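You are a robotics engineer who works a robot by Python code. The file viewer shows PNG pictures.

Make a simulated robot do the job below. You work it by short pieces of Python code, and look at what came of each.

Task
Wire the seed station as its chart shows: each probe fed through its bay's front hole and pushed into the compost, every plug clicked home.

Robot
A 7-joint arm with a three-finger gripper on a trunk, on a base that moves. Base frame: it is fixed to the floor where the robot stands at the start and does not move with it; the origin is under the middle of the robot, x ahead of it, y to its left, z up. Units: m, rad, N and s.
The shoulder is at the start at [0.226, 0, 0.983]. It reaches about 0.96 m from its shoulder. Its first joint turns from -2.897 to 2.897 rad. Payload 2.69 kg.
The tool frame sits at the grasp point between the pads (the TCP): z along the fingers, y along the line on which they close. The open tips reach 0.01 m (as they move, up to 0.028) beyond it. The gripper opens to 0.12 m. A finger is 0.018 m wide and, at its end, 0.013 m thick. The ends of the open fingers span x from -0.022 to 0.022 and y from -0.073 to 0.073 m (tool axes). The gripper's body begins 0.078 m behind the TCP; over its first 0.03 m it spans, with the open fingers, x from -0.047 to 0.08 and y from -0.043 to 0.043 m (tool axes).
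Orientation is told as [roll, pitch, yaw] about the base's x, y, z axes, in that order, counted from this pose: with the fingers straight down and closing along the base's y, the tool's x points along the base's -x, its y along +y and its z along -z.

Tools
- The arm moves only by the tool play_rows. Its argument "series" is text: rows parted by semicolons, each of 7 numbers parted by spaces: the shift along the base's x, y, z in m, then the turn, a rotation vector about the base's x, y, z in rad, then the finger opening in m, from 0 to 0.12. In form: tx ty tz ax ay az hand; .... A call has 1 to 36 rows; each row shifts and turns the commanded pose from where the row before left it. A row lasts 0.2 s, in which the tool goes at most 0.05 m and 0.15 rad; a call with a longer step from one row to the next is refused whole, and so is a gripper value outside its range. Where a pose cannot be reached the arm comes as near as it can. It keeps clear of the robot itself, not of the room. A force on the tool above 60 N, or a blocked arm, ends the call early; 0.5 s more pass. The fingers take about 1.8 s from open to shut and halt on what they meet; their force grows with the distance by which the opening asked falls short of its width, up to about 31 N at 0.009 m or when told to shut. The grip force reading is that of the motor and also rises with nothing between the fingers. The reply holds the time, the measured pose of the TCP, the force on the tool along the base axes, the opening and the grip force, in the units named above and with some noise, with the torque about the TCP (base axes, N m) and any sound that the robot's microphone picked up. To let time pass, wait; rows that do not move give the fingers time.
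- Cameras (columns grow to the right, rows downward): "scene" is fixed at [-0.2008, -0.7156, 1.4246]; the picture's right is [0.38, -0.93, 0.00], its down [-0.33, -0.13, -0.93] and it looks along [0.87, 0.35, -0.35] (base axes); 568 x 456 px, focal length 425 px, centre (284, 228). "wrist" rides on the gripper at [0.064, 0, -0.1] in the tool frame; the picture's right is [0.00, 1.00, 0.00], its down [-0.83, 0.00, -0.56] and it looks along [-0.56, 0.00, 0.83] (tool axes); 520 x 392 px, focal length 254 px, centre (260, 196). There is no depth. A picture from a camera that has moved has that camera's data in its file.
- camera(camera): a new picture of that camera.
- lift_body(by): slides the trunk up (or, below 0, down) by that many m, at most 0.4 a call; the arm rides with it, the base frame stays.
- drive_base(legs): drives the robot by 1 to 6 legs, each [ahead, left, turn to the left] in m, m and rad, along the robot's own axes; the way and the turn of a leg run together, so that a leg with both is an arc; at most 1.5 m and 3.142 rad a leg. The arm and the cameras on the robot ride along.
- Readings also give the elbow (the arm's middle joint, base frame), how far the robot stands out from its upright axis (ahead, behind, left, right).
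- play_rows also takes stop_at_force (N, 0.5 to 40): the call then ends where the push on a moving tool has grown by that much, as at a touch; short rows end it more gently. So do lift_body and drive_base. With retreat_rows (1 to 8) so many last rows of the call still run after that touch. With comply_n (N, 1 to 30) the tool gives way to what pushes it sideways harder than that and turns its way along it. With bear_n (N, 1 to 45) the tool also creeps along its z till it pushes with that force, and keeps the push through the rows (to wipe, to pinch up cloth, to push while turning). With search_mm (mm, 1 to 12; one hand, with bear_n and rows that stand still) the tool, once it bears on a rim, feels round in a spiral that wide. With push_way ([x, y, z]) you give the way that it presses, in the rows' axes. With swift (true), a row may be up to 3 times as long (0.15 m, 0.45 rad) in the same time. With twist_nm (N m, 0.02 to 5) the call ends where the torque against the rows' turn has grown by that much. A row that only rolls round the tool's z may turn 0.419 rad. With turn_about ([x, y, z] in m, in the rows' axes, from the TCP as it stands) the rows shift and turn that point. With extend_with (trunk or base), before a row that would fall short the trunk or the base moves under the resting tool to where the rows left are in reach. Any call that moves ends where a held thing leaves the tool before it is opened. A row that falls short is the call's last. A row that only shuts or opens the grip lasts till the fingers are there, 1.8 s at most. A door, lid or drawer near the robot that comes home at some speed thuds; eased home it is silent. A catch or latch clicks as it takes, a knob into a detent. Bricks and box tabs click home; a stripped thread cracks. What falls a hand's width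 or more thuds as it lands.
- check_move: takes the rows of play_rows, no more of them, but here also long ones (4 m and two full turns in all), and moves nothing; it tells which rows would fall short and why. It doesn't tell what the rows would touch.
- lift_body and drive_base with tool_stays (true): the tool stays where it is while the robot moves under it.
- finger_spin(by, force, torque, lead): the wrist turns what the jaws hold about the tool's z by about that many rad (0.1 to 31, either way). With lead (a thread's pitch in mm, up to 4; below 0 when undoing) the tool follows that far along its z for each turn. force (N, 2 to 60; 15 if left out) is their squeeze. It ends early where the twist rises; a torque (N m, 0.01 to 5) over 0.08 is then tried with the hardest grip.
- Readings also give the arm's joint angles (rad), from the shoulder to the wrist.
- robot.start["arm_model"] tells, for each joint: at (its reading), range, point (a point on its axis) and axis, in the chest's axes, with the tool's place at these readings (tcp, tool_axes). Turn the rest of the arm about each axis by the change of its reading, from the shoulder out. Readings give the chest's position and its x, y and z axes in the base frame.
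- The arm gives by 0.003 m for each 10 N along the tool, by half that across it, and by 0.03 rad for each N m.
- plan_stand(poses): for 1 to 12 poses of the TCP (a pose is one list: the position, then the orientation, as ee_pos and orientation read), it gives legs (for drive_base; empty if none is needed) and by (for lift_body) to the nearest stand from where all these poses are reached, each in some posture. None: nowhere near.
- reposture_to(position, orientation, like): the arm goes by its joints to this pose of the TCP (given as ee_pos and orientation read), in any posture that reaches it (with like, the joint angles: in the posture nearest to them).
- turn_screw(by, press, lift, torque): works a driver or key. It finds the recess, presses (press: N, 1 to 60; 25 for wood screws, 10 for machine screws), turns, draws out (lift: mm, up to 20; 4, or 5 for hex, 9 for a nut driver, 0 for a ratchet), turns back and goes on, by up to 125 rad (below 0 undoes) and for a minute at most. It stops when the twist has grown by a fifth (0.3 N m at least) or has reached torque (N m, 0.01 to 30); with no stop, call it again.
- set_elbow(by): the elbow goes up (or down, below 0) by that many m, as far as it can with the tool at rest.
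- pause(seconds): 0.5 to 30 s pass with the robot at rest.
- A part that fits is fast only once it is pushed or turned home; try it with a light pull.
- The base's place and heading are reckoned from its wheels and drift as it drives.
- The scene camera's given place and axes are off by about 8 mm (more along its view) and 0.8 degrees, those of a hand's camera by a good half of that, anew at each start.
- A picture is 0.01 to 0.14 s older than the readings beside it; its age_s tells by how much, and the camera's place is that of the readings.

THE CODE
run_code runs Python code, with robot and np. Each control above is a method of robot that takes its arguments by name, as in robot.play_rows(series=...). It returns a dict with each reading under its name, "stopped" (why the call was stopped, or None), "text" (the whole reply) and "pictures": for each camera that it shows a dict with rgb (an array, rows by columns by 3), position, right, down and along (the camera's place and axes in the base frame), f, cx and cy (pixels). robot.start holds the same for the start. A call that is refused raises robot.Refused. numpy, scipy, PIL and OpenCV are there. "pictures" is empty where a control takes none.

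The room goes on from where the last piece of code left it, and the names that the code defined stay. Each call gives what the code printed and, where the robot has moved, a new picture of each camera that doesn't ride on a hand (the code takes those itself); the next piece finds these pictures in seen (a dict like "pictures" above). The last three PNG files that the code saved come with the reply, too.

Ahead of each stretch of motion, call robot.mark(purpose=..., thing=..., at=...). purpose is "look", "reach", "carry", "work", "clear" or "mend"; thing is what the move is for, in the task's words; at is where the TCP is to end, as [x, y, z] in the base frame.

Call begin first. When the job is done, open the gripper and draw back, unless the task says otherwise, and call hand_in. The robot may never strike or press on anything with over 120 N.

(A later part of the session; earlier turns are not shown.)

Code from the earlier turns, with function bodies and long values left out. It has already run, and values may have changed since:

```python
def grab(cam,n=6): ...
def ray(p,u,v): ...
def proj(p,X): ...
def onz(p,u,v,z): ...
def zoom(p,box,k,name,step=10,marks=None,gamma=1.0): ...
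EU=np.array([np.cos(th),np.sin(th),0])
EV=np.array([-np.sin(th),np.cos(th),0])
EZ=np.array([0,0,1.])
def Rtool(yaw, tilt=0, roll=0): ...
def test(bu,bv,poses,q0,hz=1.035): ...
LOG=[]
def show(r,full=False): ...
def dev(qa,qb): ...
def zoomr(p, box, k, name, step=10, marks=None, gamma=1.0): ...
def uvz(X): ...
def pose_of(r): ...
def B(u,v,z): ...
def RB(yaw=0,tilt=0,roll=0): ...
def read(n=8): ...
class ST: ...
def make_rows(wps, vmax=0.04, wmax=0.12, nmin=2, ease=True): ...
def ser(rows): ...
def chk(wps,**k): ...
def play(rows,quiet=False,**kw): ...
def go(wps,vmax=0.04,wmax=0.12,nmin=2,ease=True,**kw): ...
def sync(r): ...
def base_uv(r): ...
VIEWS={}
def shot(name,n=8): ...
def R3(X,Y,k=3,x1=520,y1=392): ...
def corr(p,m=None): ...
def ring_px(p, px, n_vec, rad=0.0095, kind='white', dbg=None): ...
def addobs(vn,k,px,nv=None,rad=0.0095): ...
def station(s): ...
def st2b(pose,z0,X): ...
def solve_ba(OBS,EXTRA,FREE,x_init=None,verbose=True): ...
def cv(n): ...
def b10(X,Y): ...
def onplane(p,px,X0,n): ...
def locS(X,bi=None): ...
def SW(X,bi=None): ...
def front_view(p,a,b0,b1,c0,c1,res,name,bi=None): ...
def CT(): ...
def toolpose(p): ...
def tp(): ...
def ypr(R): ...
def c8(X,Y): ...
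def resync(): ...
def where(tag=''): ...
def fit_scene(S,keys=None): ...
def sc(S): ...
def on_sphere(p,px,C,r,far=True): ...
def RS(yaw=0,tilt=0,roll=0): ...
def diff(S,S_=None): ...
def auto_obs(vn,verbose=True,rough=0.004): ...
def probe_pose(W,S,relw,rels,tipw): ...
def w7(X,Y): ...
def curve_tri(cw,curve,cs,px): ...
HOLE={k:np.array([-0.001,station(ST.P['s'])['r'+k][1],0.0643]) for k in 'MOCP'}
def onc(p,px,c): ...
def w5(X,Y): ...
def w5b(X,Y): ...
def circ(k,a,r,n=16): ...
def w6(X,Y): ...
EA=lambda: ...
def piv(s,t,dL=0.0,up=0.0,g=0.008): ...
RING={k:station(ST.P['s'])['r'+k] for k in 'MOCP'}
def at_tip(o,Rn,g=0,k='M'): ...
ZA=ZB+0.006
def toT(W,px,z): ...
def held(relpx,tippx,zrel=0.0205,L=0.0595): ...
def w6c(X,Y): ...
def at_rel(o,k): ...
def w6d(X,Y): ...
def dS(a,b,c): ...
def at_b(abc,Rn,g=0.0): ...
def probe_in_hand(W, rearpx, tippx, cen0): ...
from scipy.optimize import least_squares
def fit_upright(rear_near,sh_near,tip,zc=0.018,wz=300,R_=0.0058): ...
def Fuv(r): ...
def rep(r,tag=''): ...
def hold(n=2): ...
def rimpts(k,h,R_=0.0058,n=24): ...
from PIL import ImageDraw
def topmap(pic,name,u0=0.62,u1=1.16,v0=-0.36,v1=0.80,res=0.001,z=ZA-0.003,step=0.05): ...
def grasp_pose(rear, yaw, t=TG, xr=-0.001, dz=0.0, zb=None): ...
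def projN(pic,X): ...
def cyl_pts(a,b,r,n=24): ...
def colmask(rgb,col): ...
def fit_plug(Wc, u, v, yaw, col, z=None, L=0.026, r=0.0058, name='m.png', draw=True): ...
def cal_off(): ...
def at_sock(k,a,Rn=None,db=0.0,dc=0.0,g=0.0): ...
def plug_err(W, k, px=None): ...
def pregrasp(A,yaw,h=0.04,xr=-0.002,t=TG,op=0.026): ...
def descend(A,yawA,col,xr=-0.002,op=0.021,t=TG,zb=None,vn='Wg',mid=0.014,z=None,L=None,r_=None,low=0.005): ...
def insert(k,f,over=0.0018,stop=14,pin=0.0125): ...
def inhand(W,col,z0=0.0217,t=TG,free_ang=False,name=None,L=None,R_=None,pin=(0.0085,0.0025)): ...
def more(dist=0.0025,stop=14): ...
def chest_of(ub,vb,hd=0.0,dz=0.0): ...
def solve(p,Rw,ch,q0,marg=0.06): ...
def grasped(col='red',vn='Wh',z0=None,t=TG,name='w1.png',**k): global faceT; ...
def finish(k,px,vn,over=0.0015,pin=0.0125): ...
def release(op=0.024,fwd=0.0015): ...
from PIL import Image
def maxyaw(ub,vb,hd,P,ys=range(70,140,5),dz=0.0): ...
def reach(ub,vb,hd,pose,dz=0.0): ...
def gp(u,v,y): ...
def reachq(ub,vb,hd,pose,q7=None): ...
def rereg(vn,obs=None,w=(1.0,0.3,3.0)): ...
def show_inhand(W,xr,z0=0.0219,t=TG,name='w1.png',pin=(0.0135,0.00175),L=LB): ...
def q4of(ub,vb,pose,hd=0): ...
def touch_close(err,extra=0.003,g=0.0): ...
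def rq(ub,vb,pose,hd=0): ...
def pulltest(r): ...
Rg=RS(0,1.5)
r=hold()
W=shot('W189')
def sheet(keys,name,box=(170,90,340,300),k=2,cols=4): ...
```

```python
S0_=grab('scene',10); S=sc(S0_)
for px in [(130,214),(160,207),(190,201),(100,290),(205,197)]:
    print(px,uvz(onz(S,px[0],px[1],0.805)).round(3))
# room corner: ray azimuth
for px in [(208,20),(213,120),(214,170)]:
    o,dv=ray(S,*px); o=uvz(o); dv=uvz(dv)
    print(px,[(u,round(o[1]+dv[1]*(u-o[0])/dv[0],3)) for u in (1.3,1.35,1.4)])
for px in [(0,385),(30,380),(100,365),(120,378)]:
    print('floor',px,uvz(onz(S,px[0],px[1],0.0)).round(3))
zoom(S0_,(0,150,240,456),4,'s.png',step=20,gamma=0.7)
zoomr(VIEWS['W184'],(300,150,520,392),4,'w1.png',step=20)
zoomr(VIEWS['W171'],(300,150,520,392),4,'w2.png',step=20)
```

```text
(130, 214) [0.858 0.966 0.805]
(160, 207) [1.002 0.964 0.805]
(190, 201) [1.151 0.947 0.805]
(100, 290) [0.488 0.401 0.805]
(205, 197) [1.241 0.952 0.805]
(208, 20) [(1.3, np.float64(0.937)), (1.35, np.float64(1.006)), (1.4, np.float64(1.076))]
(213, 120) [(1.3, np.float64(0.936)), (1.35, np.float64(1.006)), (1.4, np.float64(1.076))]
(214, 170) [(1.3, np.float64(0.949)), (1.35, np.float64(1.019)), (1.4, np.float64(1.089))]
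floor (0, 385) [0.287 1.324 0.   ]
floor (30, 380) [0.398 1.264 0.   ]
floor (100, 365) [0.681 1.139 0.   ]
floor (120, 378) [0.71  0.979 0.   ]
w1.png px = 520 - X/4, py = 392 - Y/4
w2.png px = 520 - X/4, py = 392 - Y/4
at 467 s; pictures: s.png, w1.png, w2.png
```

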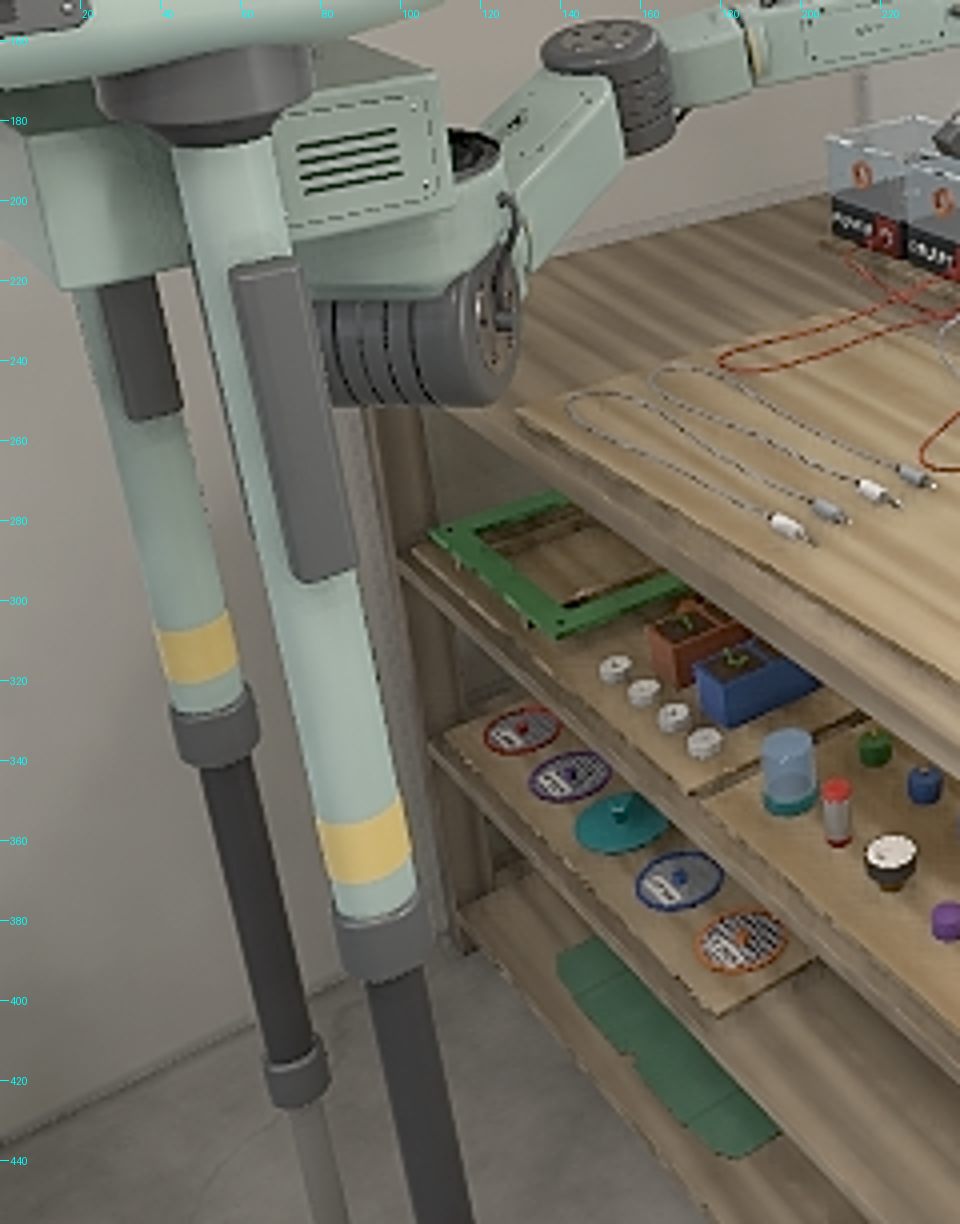

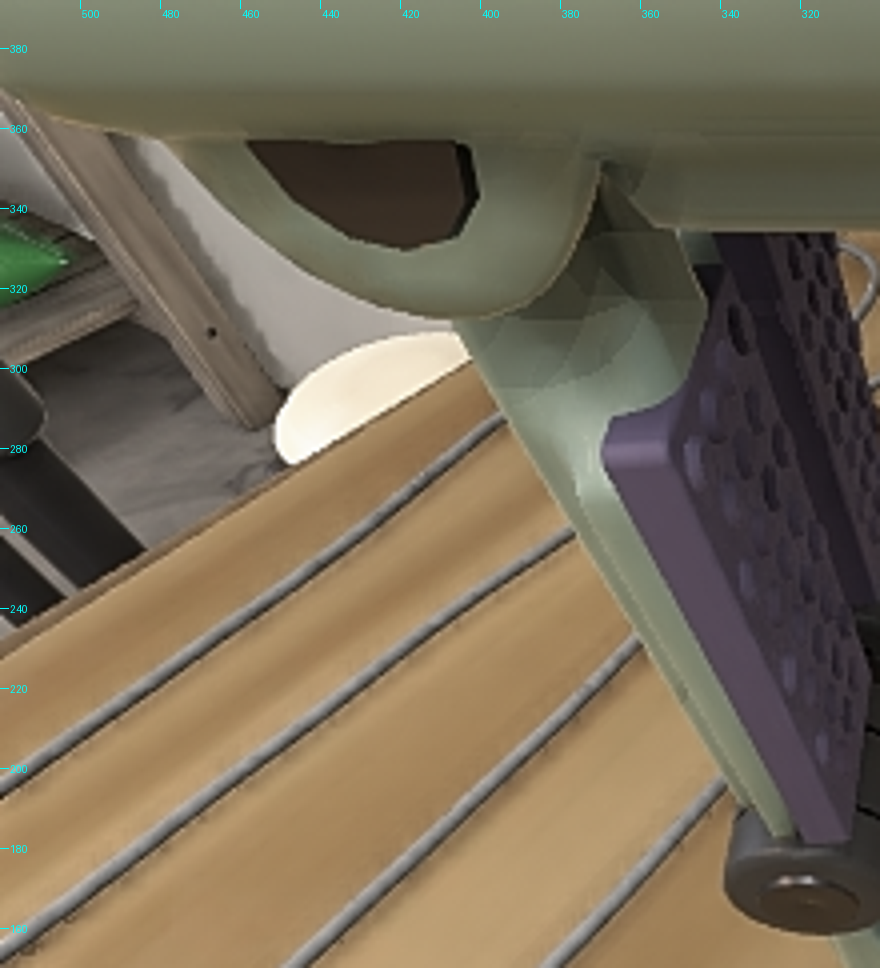

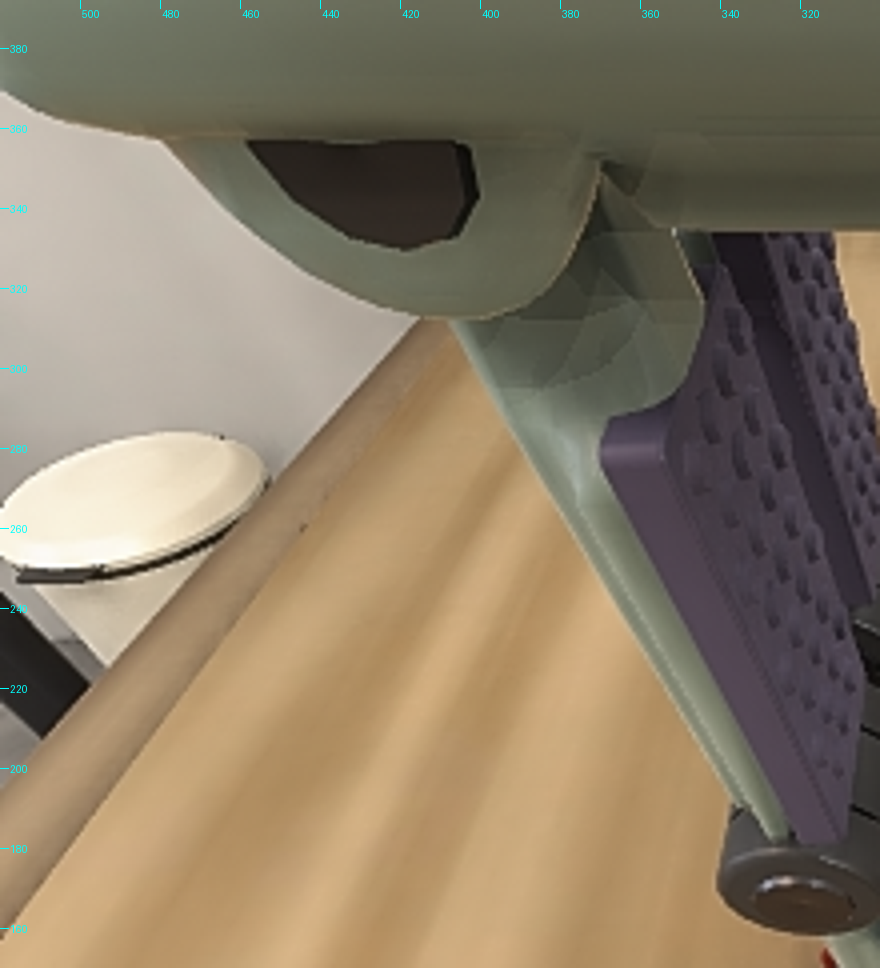

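```python
for k in ('W131','W134','W73','W97'):
    zoomr(VIEWS[k],(0,0,520,392),1,k+'.png',step=50)
I=Image.new('RGB',(1040,784))
for i,k in enumerate(('W131','W134','W73','W97')): I.paste(Image.open(k+'.png'),(520*(i%2),392*(i//2)))
I=I.resize((1300,980)); I.save('a.png')
for z in (0.3,0.35,0.4,0.45):
    print(z,'W171 lid right end',uvz(onz(corr(VIEWS['W171']),453,272,z)).round(2),'left end',uvz(onz(corr(VIEWS['W171']),520,262,z)).round(2),'near',uvz(onz(corr(VIEWS['W171']),497,248,z)).round(2),'| W184 left end',uvz(onz(corr(VIEWS['W184']),451,283,z)).round(2),'| W131 lid right',uvz(onz(corr(VIEWS['W131']),493,225,z)).round(2))
```

```text
W131.png px = 520 - X/1, py = 392 - Y/1
W134.png px = 520 - X/1, py = 392 - Y/1
W73.png px = 520 - X/1, py = 392 - Y/1
W97.png px = 520 - X/1, py = 392 - Y/1
0.3 W171 lid right end [-0.03  0.92  0.3 ] left end [-0.3   0.85  0.3 ] near [-0.13  0.74  0.3 ] | W184 left end [-0.25  0.73  0.3 ] | W131 lid right [-0.    0.88  0.3 ]
0.35 W171 lid right end [0.04 0.84 0.35] left end [-0.21  0.77  0.35] near [-0.05  0.67  0.35] | W184 left end [-0.16  0.7   0.35] | W131 lid right [0.05 0.81 0.35]
0.4 W171 lid right end [0.11 0.76 0.4 ] left end [-0.12  0.69  0.4 ] near [0.02 0.6  0.4 ] | W184 left end [-0.07  0.67  0.4 ] | W131 lid right [0.11 0.74 0.4 ]
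0.45 W171 lid right end [0.17 0.67 0.45] left end [-0.03  0.61  0.45] near [0.1  0.53 0.45] | W184 left end [0.01 0.64 0.45] | W131 lid right [0.16 0.67 0.45]
at 467 s; pictures: W73.png, W97.png, a.png
```

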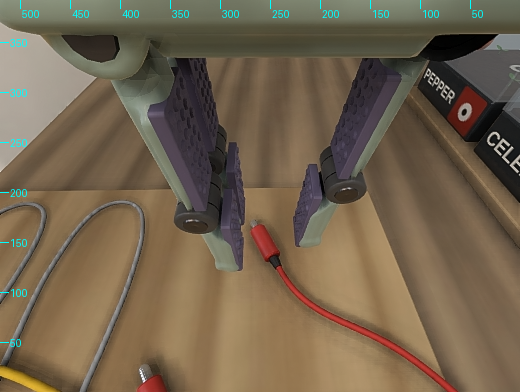

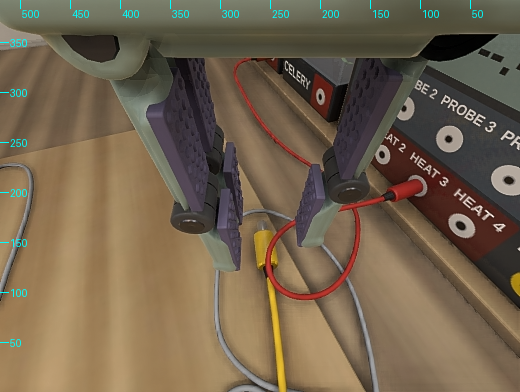

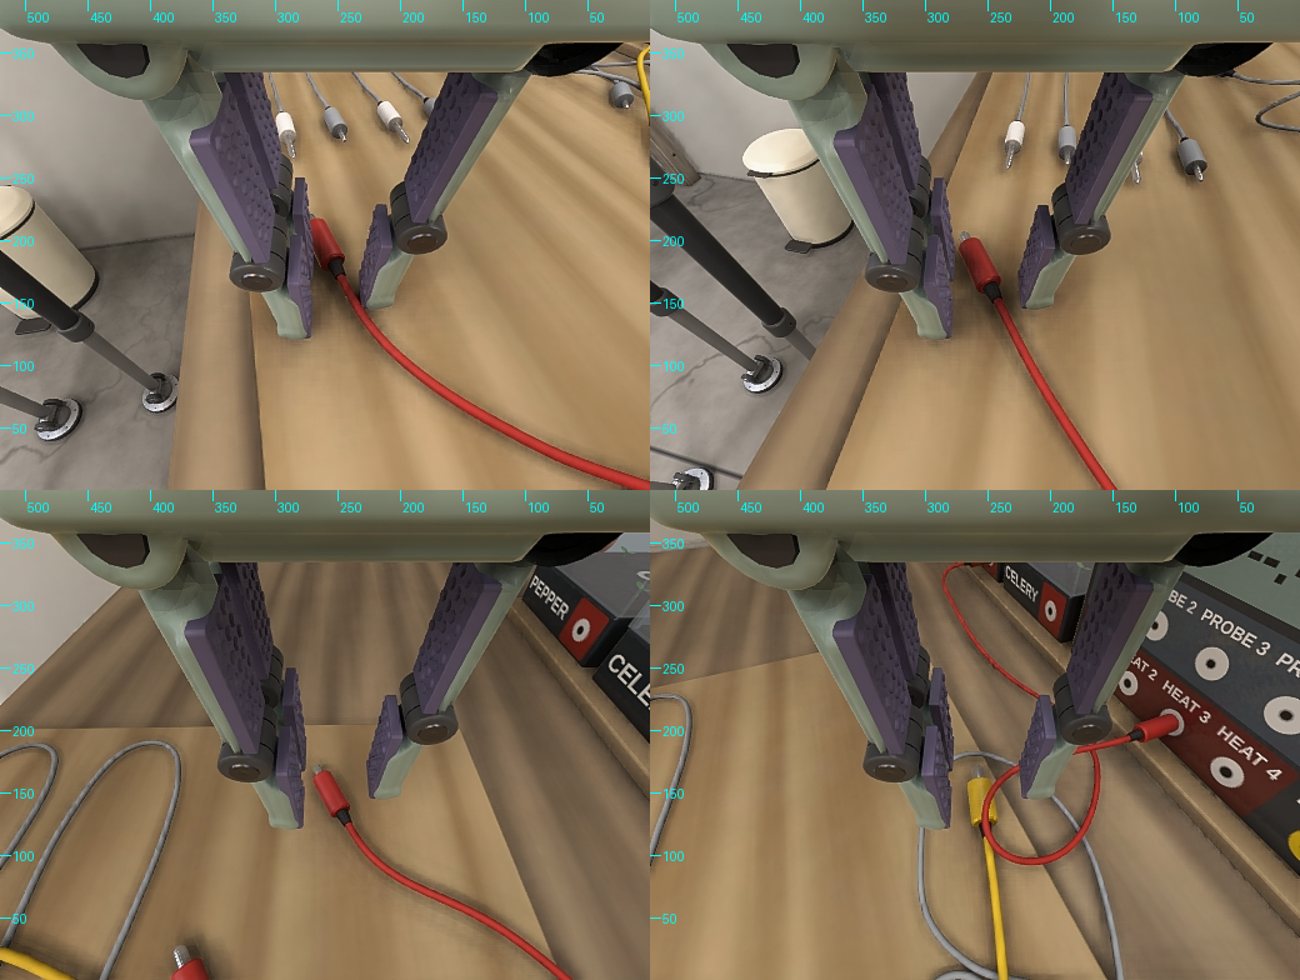

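```python
for k,pxs in (('W131',[(442,166),(452,148),(470,137),(493,129),(393,80),(474,57),(400,203),(450,193)]),('W134',[(358,218),(368,201),(385,194),(402,195),(430,92),(482,8)])):
    print(k,base_uv(VIEWS[k]['r']))
    for px in pxs: print('  ',px,uvz(onz(corr(VIEWS[k]),px[0],px[1],0.015)).round(3))
print(uvz(onz(S,0,437,0.0)),uvz(onz(S,60,407,0.0)))
```

```text
W131 (array([0.2009, 0.2247]), np.float64(-23.03))
   (442, 166) [0.047 0.8   0.015]
   (452, 148) [0.03  0.712 0.015]
   (470, 137) [-0.026  0.672  0.015]
   (493, 129) [-0.102  0.652  0.015]
   (393, 80) [0.305 0.383 0.015]
   (474, 57) [0.057 0.361 0.015]
   (400, 203) [0.192 0.995 0.015]
   (450, 193) [-0.031  0.974  0.015]
W134 (array([0.2114, 0.0802]), np.float64(-22.92))
   (358, 218) [0.023 0.855 0.015]
   (368, 201) [0.03  0.734 0.015]
   (385, 194) [-0.027  0.676  0.015]
   (402, 195) [-0.11   0.664  0.015]
   (430, 92) [0.07  0.208 0.015]
   (482, 8) [ 0.076 -0.036  0.015]
[0.2085 0.9842 0.    ] [0.4387 0.9847 0.    ]
at 467 s; pictures: none, as the robot has not moved
```

```python
def gv(u,v,z,y,t=0): return (B(u,v,z),RB(y,t))
for nm,ps in {'w1':gv(0.706,0.269,0.836,-90),'Cfar':gv(1.229,0.577,0.894,0,2),'Pfar':gv(1.229,0.715,0.894,0,2),'Ppiv':gv(1.226,0.715,0.954,0,9),'Pring':gv(1.2,0.715,0.893,0,0),'Pin':gv(1.18,0.715,0.98,0,3),'p3':at_sock('p3',0.005,Rn=Rg),'g2':gv(0.83,0.26,0.836,-110),'g1':gv(0.80,0.33,0.836,-130)}.items():
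    print(nm,rq(0.298,0.54,ps))
release(0.023,0.001)
pre=(B(0.789,0.272,0.860),RB(-90,0),0.015)
wps=[(ST.p+0.028*EZ-0.008*EU,ST.R,0.023),(B(1.02,0.41,0.945),RB(-8,1),0.022),(B(0.86,0.32,0.915),RB(-65,0),0.017),(pre[0]+0.018*EZ+0.012*EU+0.006*EV,RB(-86,0),0.015),pre]
t=robot.check_move(series=ser(make_rows(wps+[(pre[0]-0.024*EZ,pre[1],0.015)])[:36]))['text']; print(t[:200])
if 'every row' in t:
    robot.mark(purpose='reach',thing='probe for CELERY',at=[float(x) for x in B(0.789,0.272,0.836)])
    r=go(wps,quiet=True); rep(r,'pre'); print(r['joint angles'])
    W=shot('W190'); Wc=corr(W)
    zoomr(W,(215,120,295,250),7,'w1.png',step=5)
    zoomr(W,(0,0,520,392),2,'w2.png',step=50)
```

```text
w1 err 0.0 q2 1.59 q4 2.40 q7 -0.62
Cfar err 0.0 q2 1.71 q4 0.67 q7 -0.29
Pfar err 0.5 q2 1.73 q4 0.30 q7 0.10
Ppiv err 0.0 q2 1.78 q4 0.67 q7 -0.08
Pring err 0.0 q2 1.71 q4 0.67 q7 -0.08
Pin err 0.0 q2 1.84 q4 0.81 q7 -0.15
p3 err 0.0 q2 1.73 q4 1.34 q7 -0.94
g2 err 0.0 q2 1.66 q4 2.11 q7 0.12
g1 err 0.0 q2 1.63 q4 2.33 q7 0.45
open t 468.0 uvz [1.1035 0.4307 0.8982] Fuvz [0.29 0.34 0.4 ] M [0.02, -0.01, -0.02] w 0.0233 cmd-err [-0.1 -0.2  0.7] []
every row is in reach
pre t 471.8 uvz [0.7898 0.2707 0.8613] Fuvz [-0.61 -0.37  0.1 ] M [0.03, -0.01, 0.03] w 0.0157 cmd-err [ 0.8 -1.3  1.3] []
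[-1.189, 1.606, 1.367, 2.423, -1.742, -1.669, 0.328]
w1.png px = 295 - X/7, py = 250 - Y/7
w2.png px = 520 - X/2, py = 392 - Y/2
at 472 s; pictures: scene, w1.png, w2.png
```

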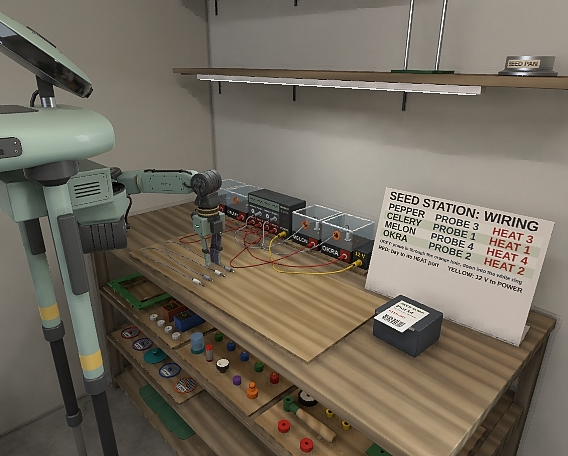

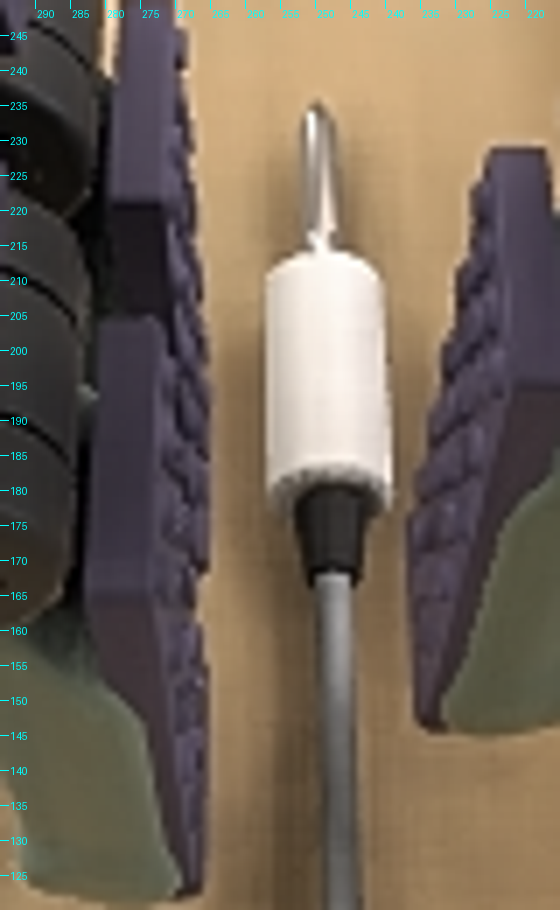

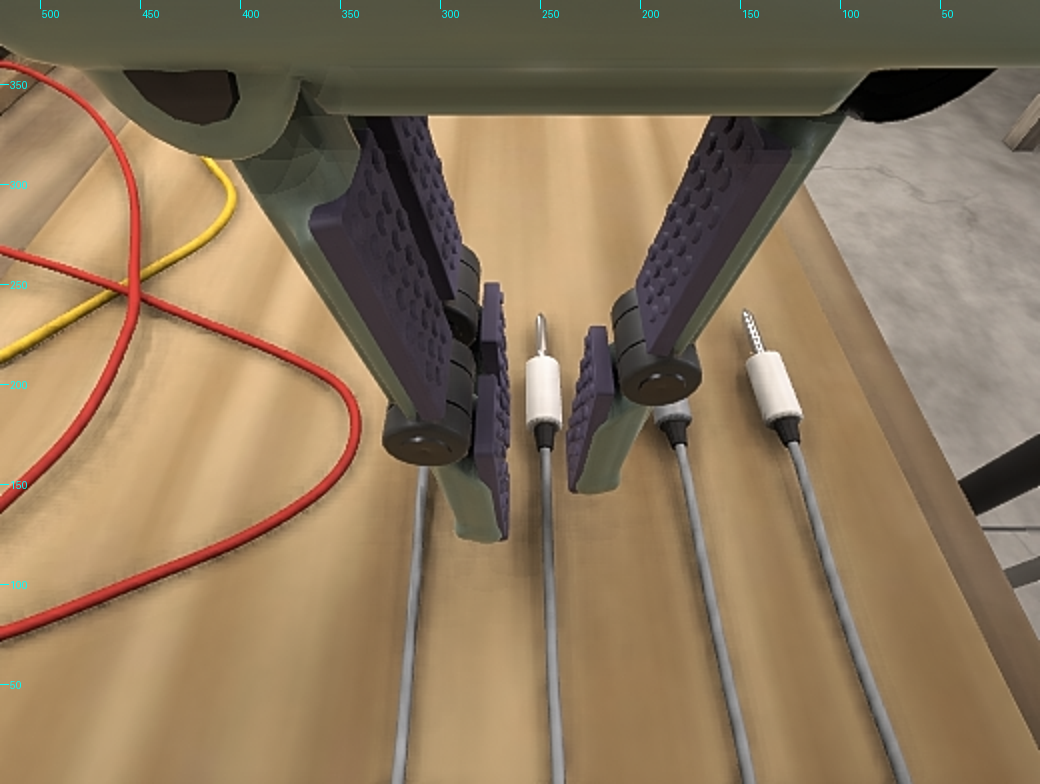

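```python
be=onz(Wc,247.4,168.2,ZA+0.0013); tipw=onz(Wc,249.6,235.5,ZA); dv=tipw-be; dv[2]=0
yw=np.degrees(np.arctan2(dv@EV,dv@EU)); print(uvz(be),uvz(tipw),np.linalg.norm(dv),yw)
e=dv/np.linalg.norm(dv)
pT,RT=toolpose(W); off=pT-ST.p; off[2]=0
pg=be-0.0145*e; pg[2]=0.8362
Rn=RB(yw,0)
r=go([(pg+0.006*EZ-0.5*off,Rn,0.0145)],vmax=0.012,quiet=True); rep(r,'near')
W=shot('W191'); Wc=corr(W); pT,RT=toolpose(W); print('boot end in tool',RT.T@(be-pT))
zoomr(W,(215,120,295,250),7,'w1.png',step=5,marks=[proj(Wc,be)])
zoomr(VIEWS['W44'],(215,120,295,250),7,'w2.png',step=5)
```

```text
[0.7888 0.2564 0.8178] [0.7888 0.1966 0.8165] 0.05981377819570593 -89.98626157452213
near t 472.8 uvz [0.7884 0.2705 0.8427] Fuvz [ 0.63  0.05 -0.5 ] M [-0.01, -0.02, 0.0] w 0.0147 cmd-err [ 0.8 -1.3  0.5] []
boot end in tool [-0.0143 -0.0009  0.0252]
w1.png px = 295 - X/7, py = 250 - Y/7
w2.png px = 295 - X/7, py = 250 - Y/7
at 473 s; pictures: scene, w1.png, w2.png
```

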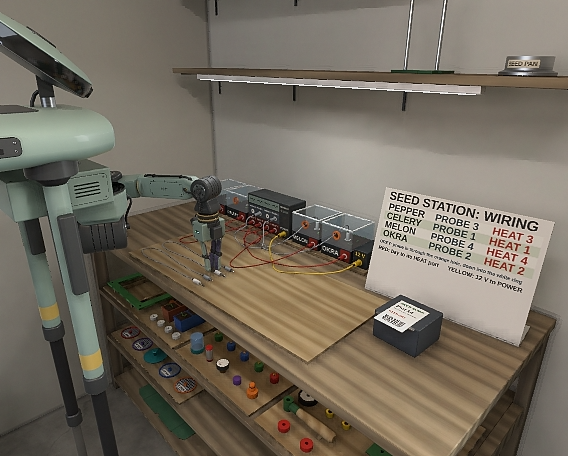

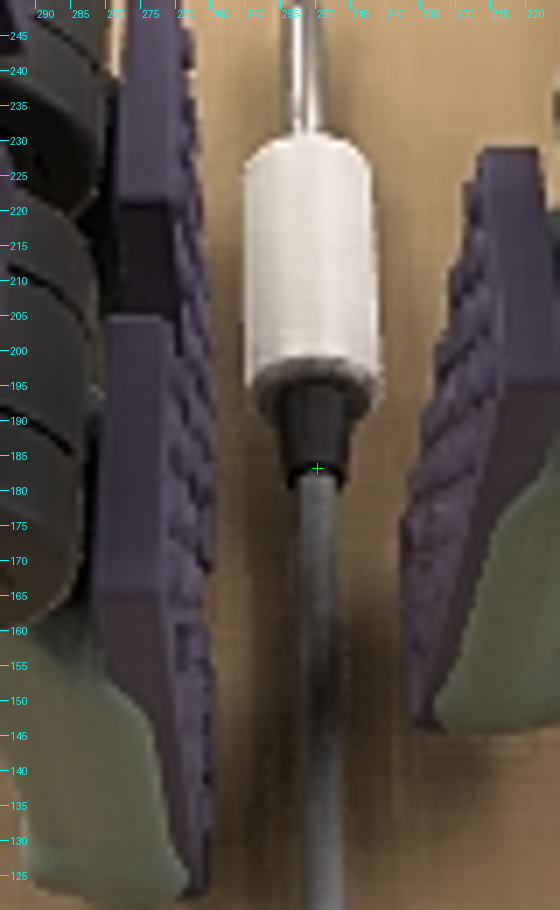

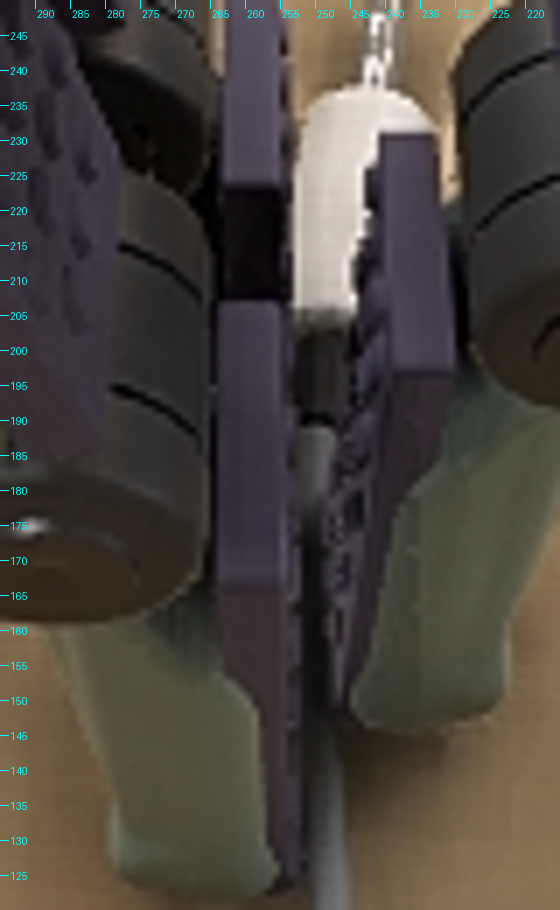

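```python
err=-0.0009*e+np.array([0,0,0.8368-pT[2]])
r=touch_close(err,extra=0.0025)
W=shot('W192')
zoomr(W,(215,140,295,270),7,'w1.png',step=5)
```

```text
touch t 474.1 uvz [0.7881 0.272  0.836 ] Fuvz [-0.08 -0.58  0.9 ] M [0.0, 0.01, 0.02] w 0.0147 cmd-err [0. 0. 0.] ['stopped in row 3: the force on the tool chang']
close t 475.6 uvz [0.7874 0.2719 0.8348] Fuvz [ 0.12 -0.37  3.35] M [0.02, -0.03, -0.01] w 0.0015 cmd-err [-0.7 -0.2  0.3] []
w1.png px = 295 - X/7, py = 270 - Y/7
at 476 s; pictures: scene, w1.png
```

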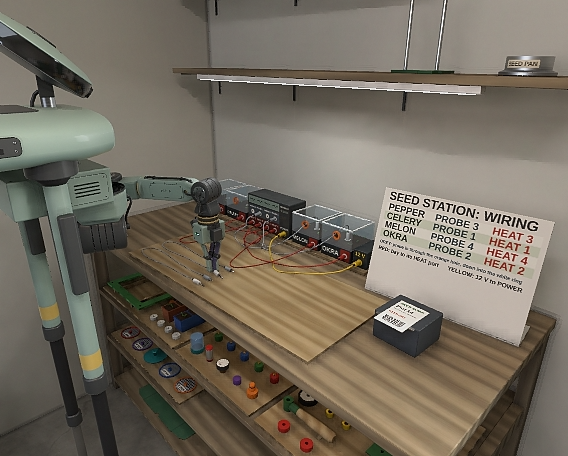

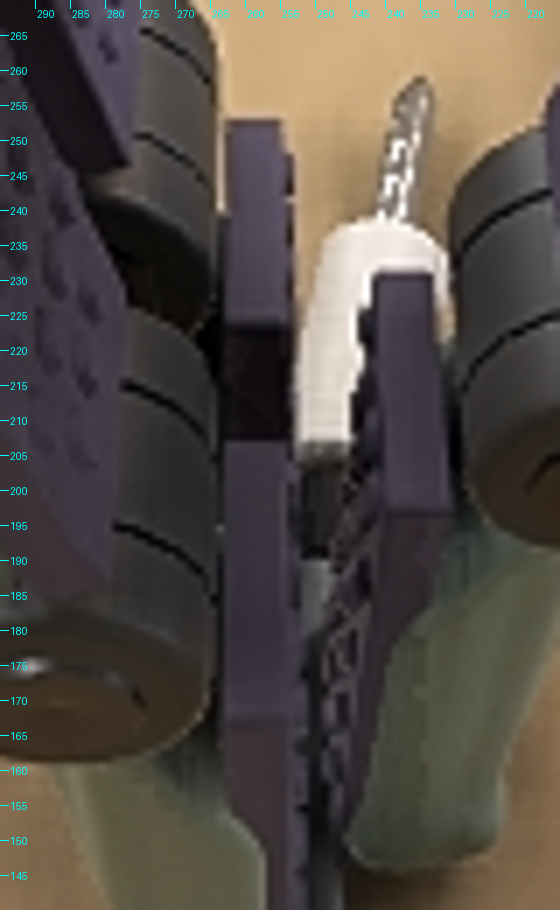

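```python
robot.mark(purpose='carry',thing='probe to the CELERY bay\'s front hole',at=[float(x) for x in SW(HOLE['C']+np.array([-0.09,0,0.019]))])
r=go([(ST.p+0.03*EZ,ST.R,0.0),(B(0.83,0.28,0.92),RB(-70,3),0.0),(B(0.91,0.30,0.935),RB(-35,8),0.0)],vmax=0.03,quiet=True); rep(r,'lift')
r=robot.drive_base(legs=[[0.047,0.258,0.0]]); LOG.append(r); sync(r); rep(r,'drive'); print(base_uv(r),r['joint angles'],ypr(ST.R),r['stands out'],r['stopped'])
ST.P['bp'][7]=ST.P['bp'][6].copy(); ST.base=7
W=shot('W193'); Wc=corr(W)
zoomr(W,(215,140,295,270),7,'w1.png',step=5)
zoomr(W,(0,0,520,392),2,'w2.png',step=50)
```

```text
lift t 478.4 uvz [0.911  0.2993 0.9356] Fuvz [ 0.04 -0.09  0.  ] M [0.02, -0.02, 0.03] w 0.0015 cmd-err [ 1.  -0.7  0.6] []
drive t 481.2 uvz [0.955  0.5558 0.9342] Fuvz [-0.42 -0.29  0.2 ] M [0.02, -0.02, 0.02] w 0.0015 cmd-err [0. 0. 0.] []
(array([0.2954, 0.5371]), np.float64(-22.69)) [-1.148, 1.73, 1.283, 2.061, -1.799, -1.607, -0.342] [-35.04   8.48  -0.06] [0.697, 0.306, 0.376, 0.306] None
w1.png px = 295 - X/7, py = 270 - Y/7
w2.png px = 520 - X/2, py = 392 - Y/2
at 481 s; pictures: scene, w1.png, w2.png
```

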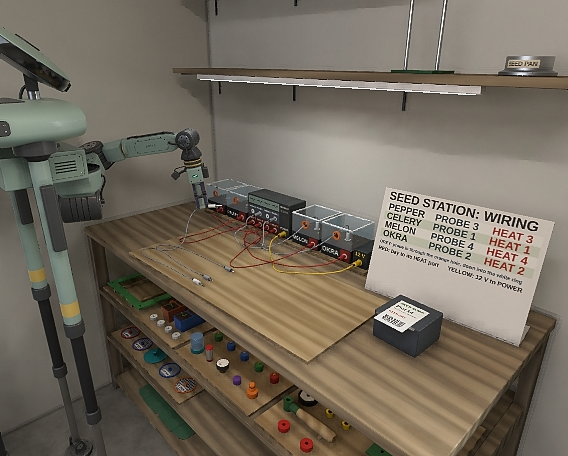

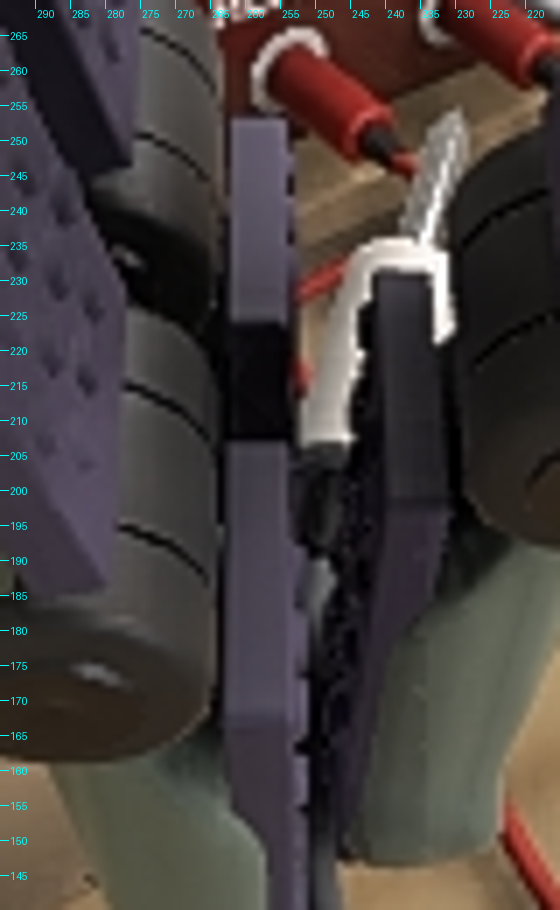

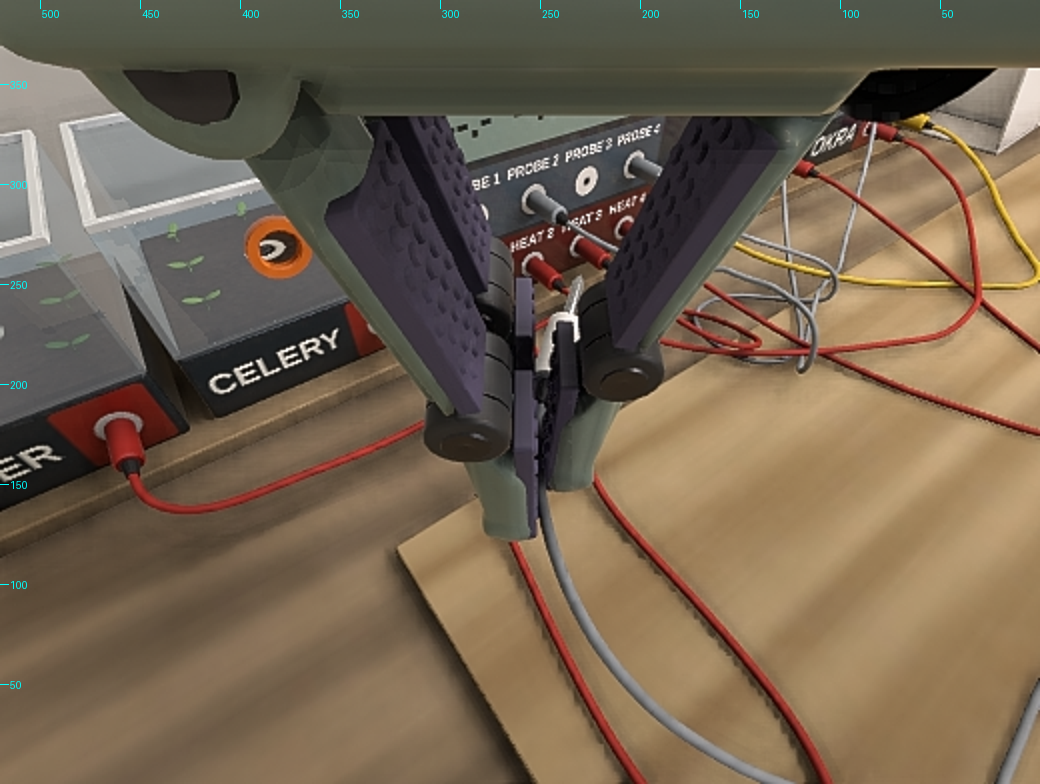

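```python
print('OKRA was'); held((250,189),(238.5,255))
rel,dvT=held((249.3,190.0),(229.7,254.3),zrel=0.0192)
o=auto_obs('W193',rough=0.012)
def orange_px(p,X):
    # centre of the grommet's front face from its orange outline
    px=proj(p,X); x0,y0=int(px[0])-30,int(px[1])-30
    f=p['rgb'][y0:y0+60,x0:x0+60].astype(float)+1
    m=((f[...,0]/f[...,2]>2.6)&(f[...,0]/f[...,1]>1.5)&(f[...,0]/f[...,1]<2.9)&(f[...,0]>110))
    return m,(x0,y0)
zoomr(W,(350,240,410,300),12,'w1.png',step=5,marks=[proj(Wc,SW(HOLE['C']+np.array([-0.002,0.0125*np.cos(a_),0.0125*np.sin(a_)]))) for a_ in np.arange(0,6.28,0.785)]+[proj(Wc,SW(HOLE['C']))])
S=grab('scene',12); zoom(S,(180,180,250,240),14,'s.png',step=5)
```

```text
OKRA was
rel [-0.0153 -0.0006  0.0205] tip [-0.0738 -0.0104  0.0245] droop 3.8 side -9.5
rel [-0.0151 -0.001   0.0192] tip [-0.0724 -0.0165  0.0238] droop 4.4 side -15.2
W193 [('p3', [-0.2, 0.2])]
w1.png px = 410 - X/12, py = 300 - Y/12
at 481 s; pictures: w1.png, s.png
```

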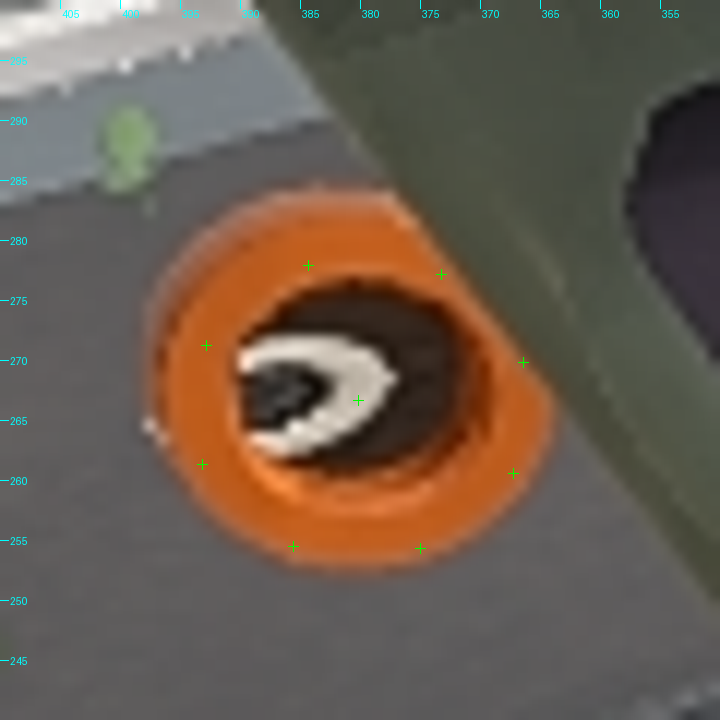

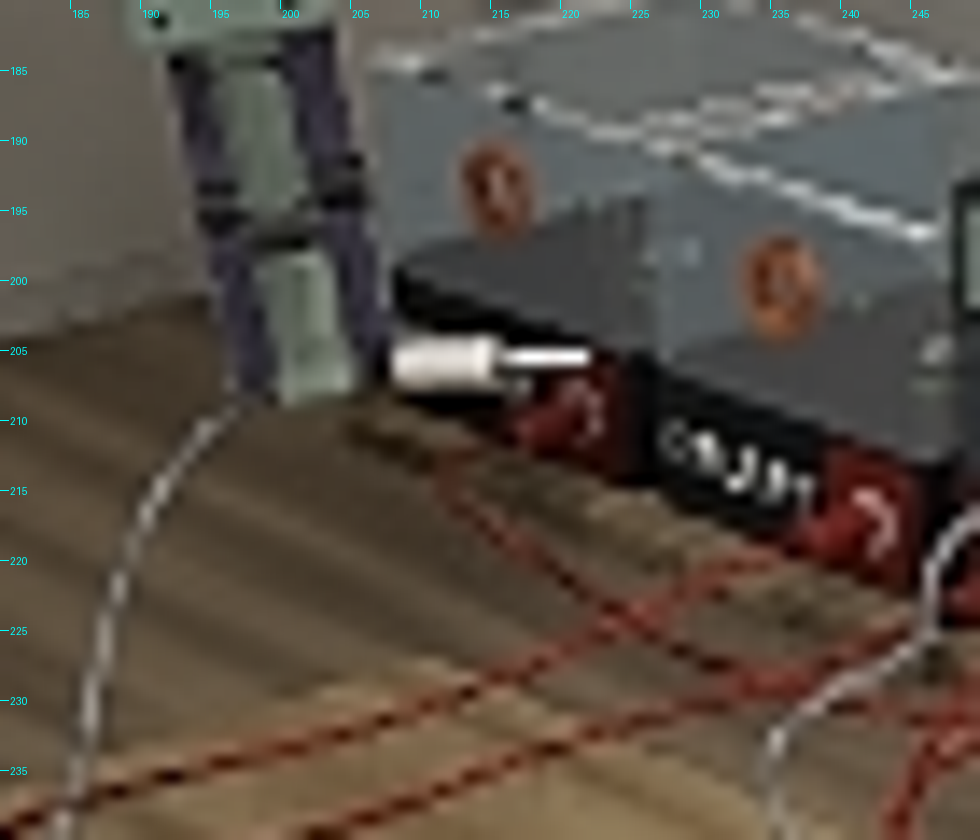

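```python
relT=rel.copy(); Rp=RS(14.5,10)
dW=Rp@dvT; print('probe yaw %.1f slope %.1f'%(np.degrees(np.arctan2(dW@EV,dW@EU)),np.degrees(np.arcsin(dW[2]))))
H=HOLE['C']
def at_h(a,db=0,dc=-0.0034,Rn=None,g=0.0): return at_b(H+np.array([a,db,dc]),Rp if Rn is None else Rn,g)
wps=[(at_h(-0.115)[0]+0.006*EZ,RS(2,10),0.0),at_h(-0.072)]
print(chk(wps)['text'])
r=go(wps,vmax=0.022,wmax=0.11,quiet=True); rep(r,'pre')
W=shot('W194'); Wc=corr(W); pT,RT=toolpose(W)
zoomr(W,(200,170,290,290),8,'w1.png',step=5,marks=[proj(Wc,SW(H)),proj(Wc,pT+RT@(relT+0.0595*dvT))])
S=grab('scene',12); zoom(S,(195,175,255,225),16,'s.png',step=5,marks=[proj(sc(S),SW(H))])
print('boot',(locS(pT+RT@relT)-H)*1000,'tip',(locS(pT+RT@(relT+0.0595*dvT))-H)*1000)
```

```text
probe yaw -0.3 slope 5.2
every row is in reach
every row is in reach
pre t 483.7 uvz [1.043  0.5715 0.9112] Fuvz [-0.68 -0.18 -0.1 ] M [-0.01, -0.01, -0.02] w 0.0011 cmd-err [ 0.6 -0.5  1.7] []
w1.png px = 290 - X/8, py = 290 - Y/8
boot [-72.2099  -2.3586  -1.6792] tip [-12.9343  -3.0125   3.4422]
at 484 s; pictures: scene, w1.png, s.png
```

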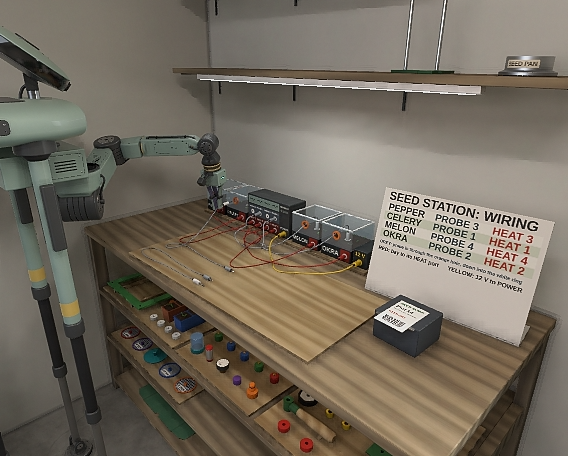

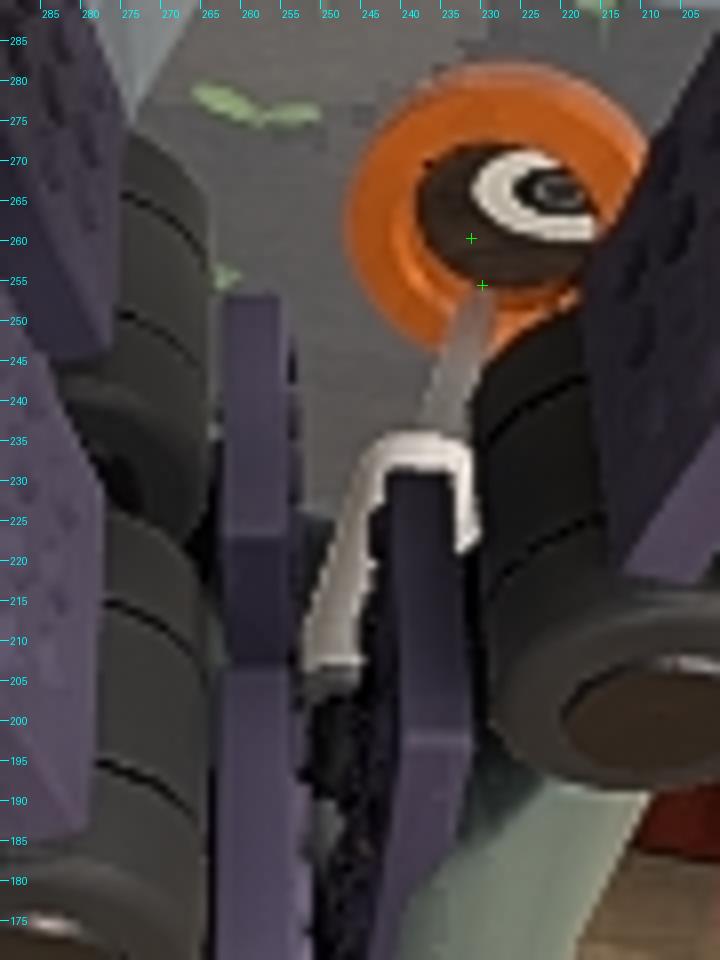

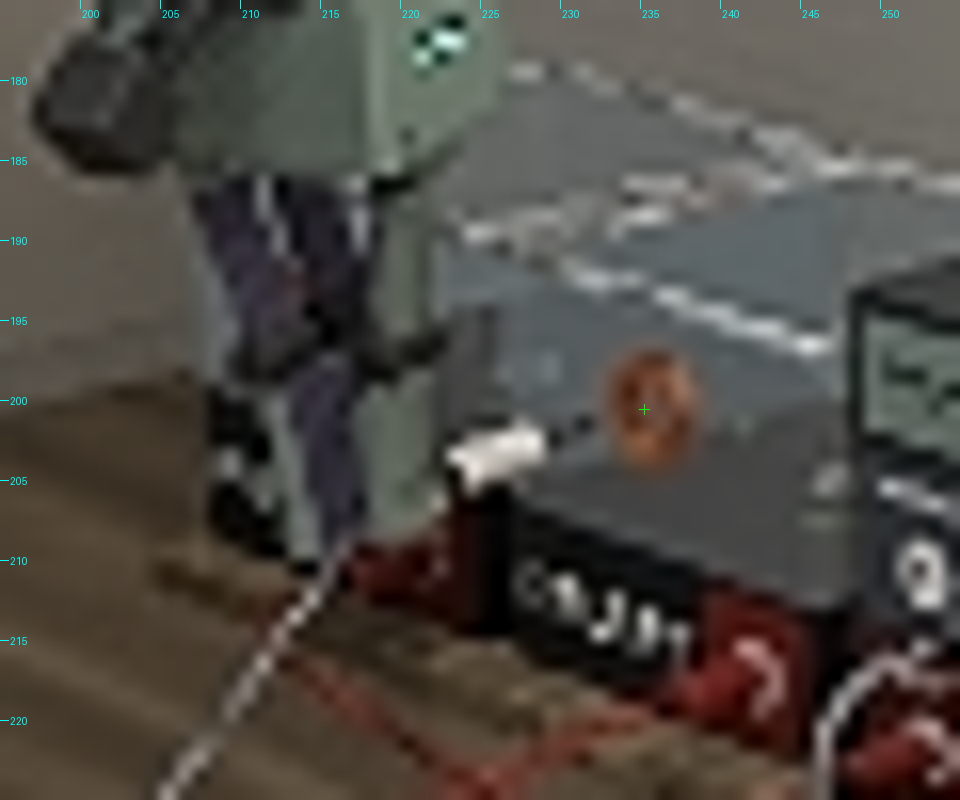

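```python
def fit_grommet(Wc,Hk,pts_in,pts_out=(),a=-0.002):
    X0=SW(Hk+np.array([a,0,0])); Pi=np.array([locS(onplane(Wc,p_,X0,EA())) for p_ in pts_in]); Po=np.array([locS(onplane(Wc,p_,X0,EA())) for p_ in pts_out]).reshape(-1,3)
    def f(q): return np.r_[np.linalg.norm(Pi[:,1:]-q[:2],axis=1)-q[2],np.linalg.norm(Po[:,1:]-q[:2],axis=1)-q[3],(q[2]-0.009)*0.5,(q[3]-0.0145)*0.2]*1000
    o=least_squares(f,[Hk[1],Hk[2],0.009,0.0145]); print('hole db dc',np.round((o.x[:2]-Hk[1:])*1000,1),'r',np.round(o.x[2:]*1000,1),'res',np.round(o.fun,1)); return np.array([Hk[0],o.x[0],o.x[1]])
zoomr(W,(205,240,255,290),16,'w1.png',step=5)
zoomr(VIEWS['W46'],(205,240,255,290),16,'w2.png',step=5,marks=[proj(corr(VIEWS['W46']),SW(HOLE['O'],2))])
```

```text
w1.png px = 255 - X/16, py = 290 - Y/16
w2.png px = 255 - X/16, py = 290 - Y/16
at 484 s; pictures: w1.png, w2.png
```

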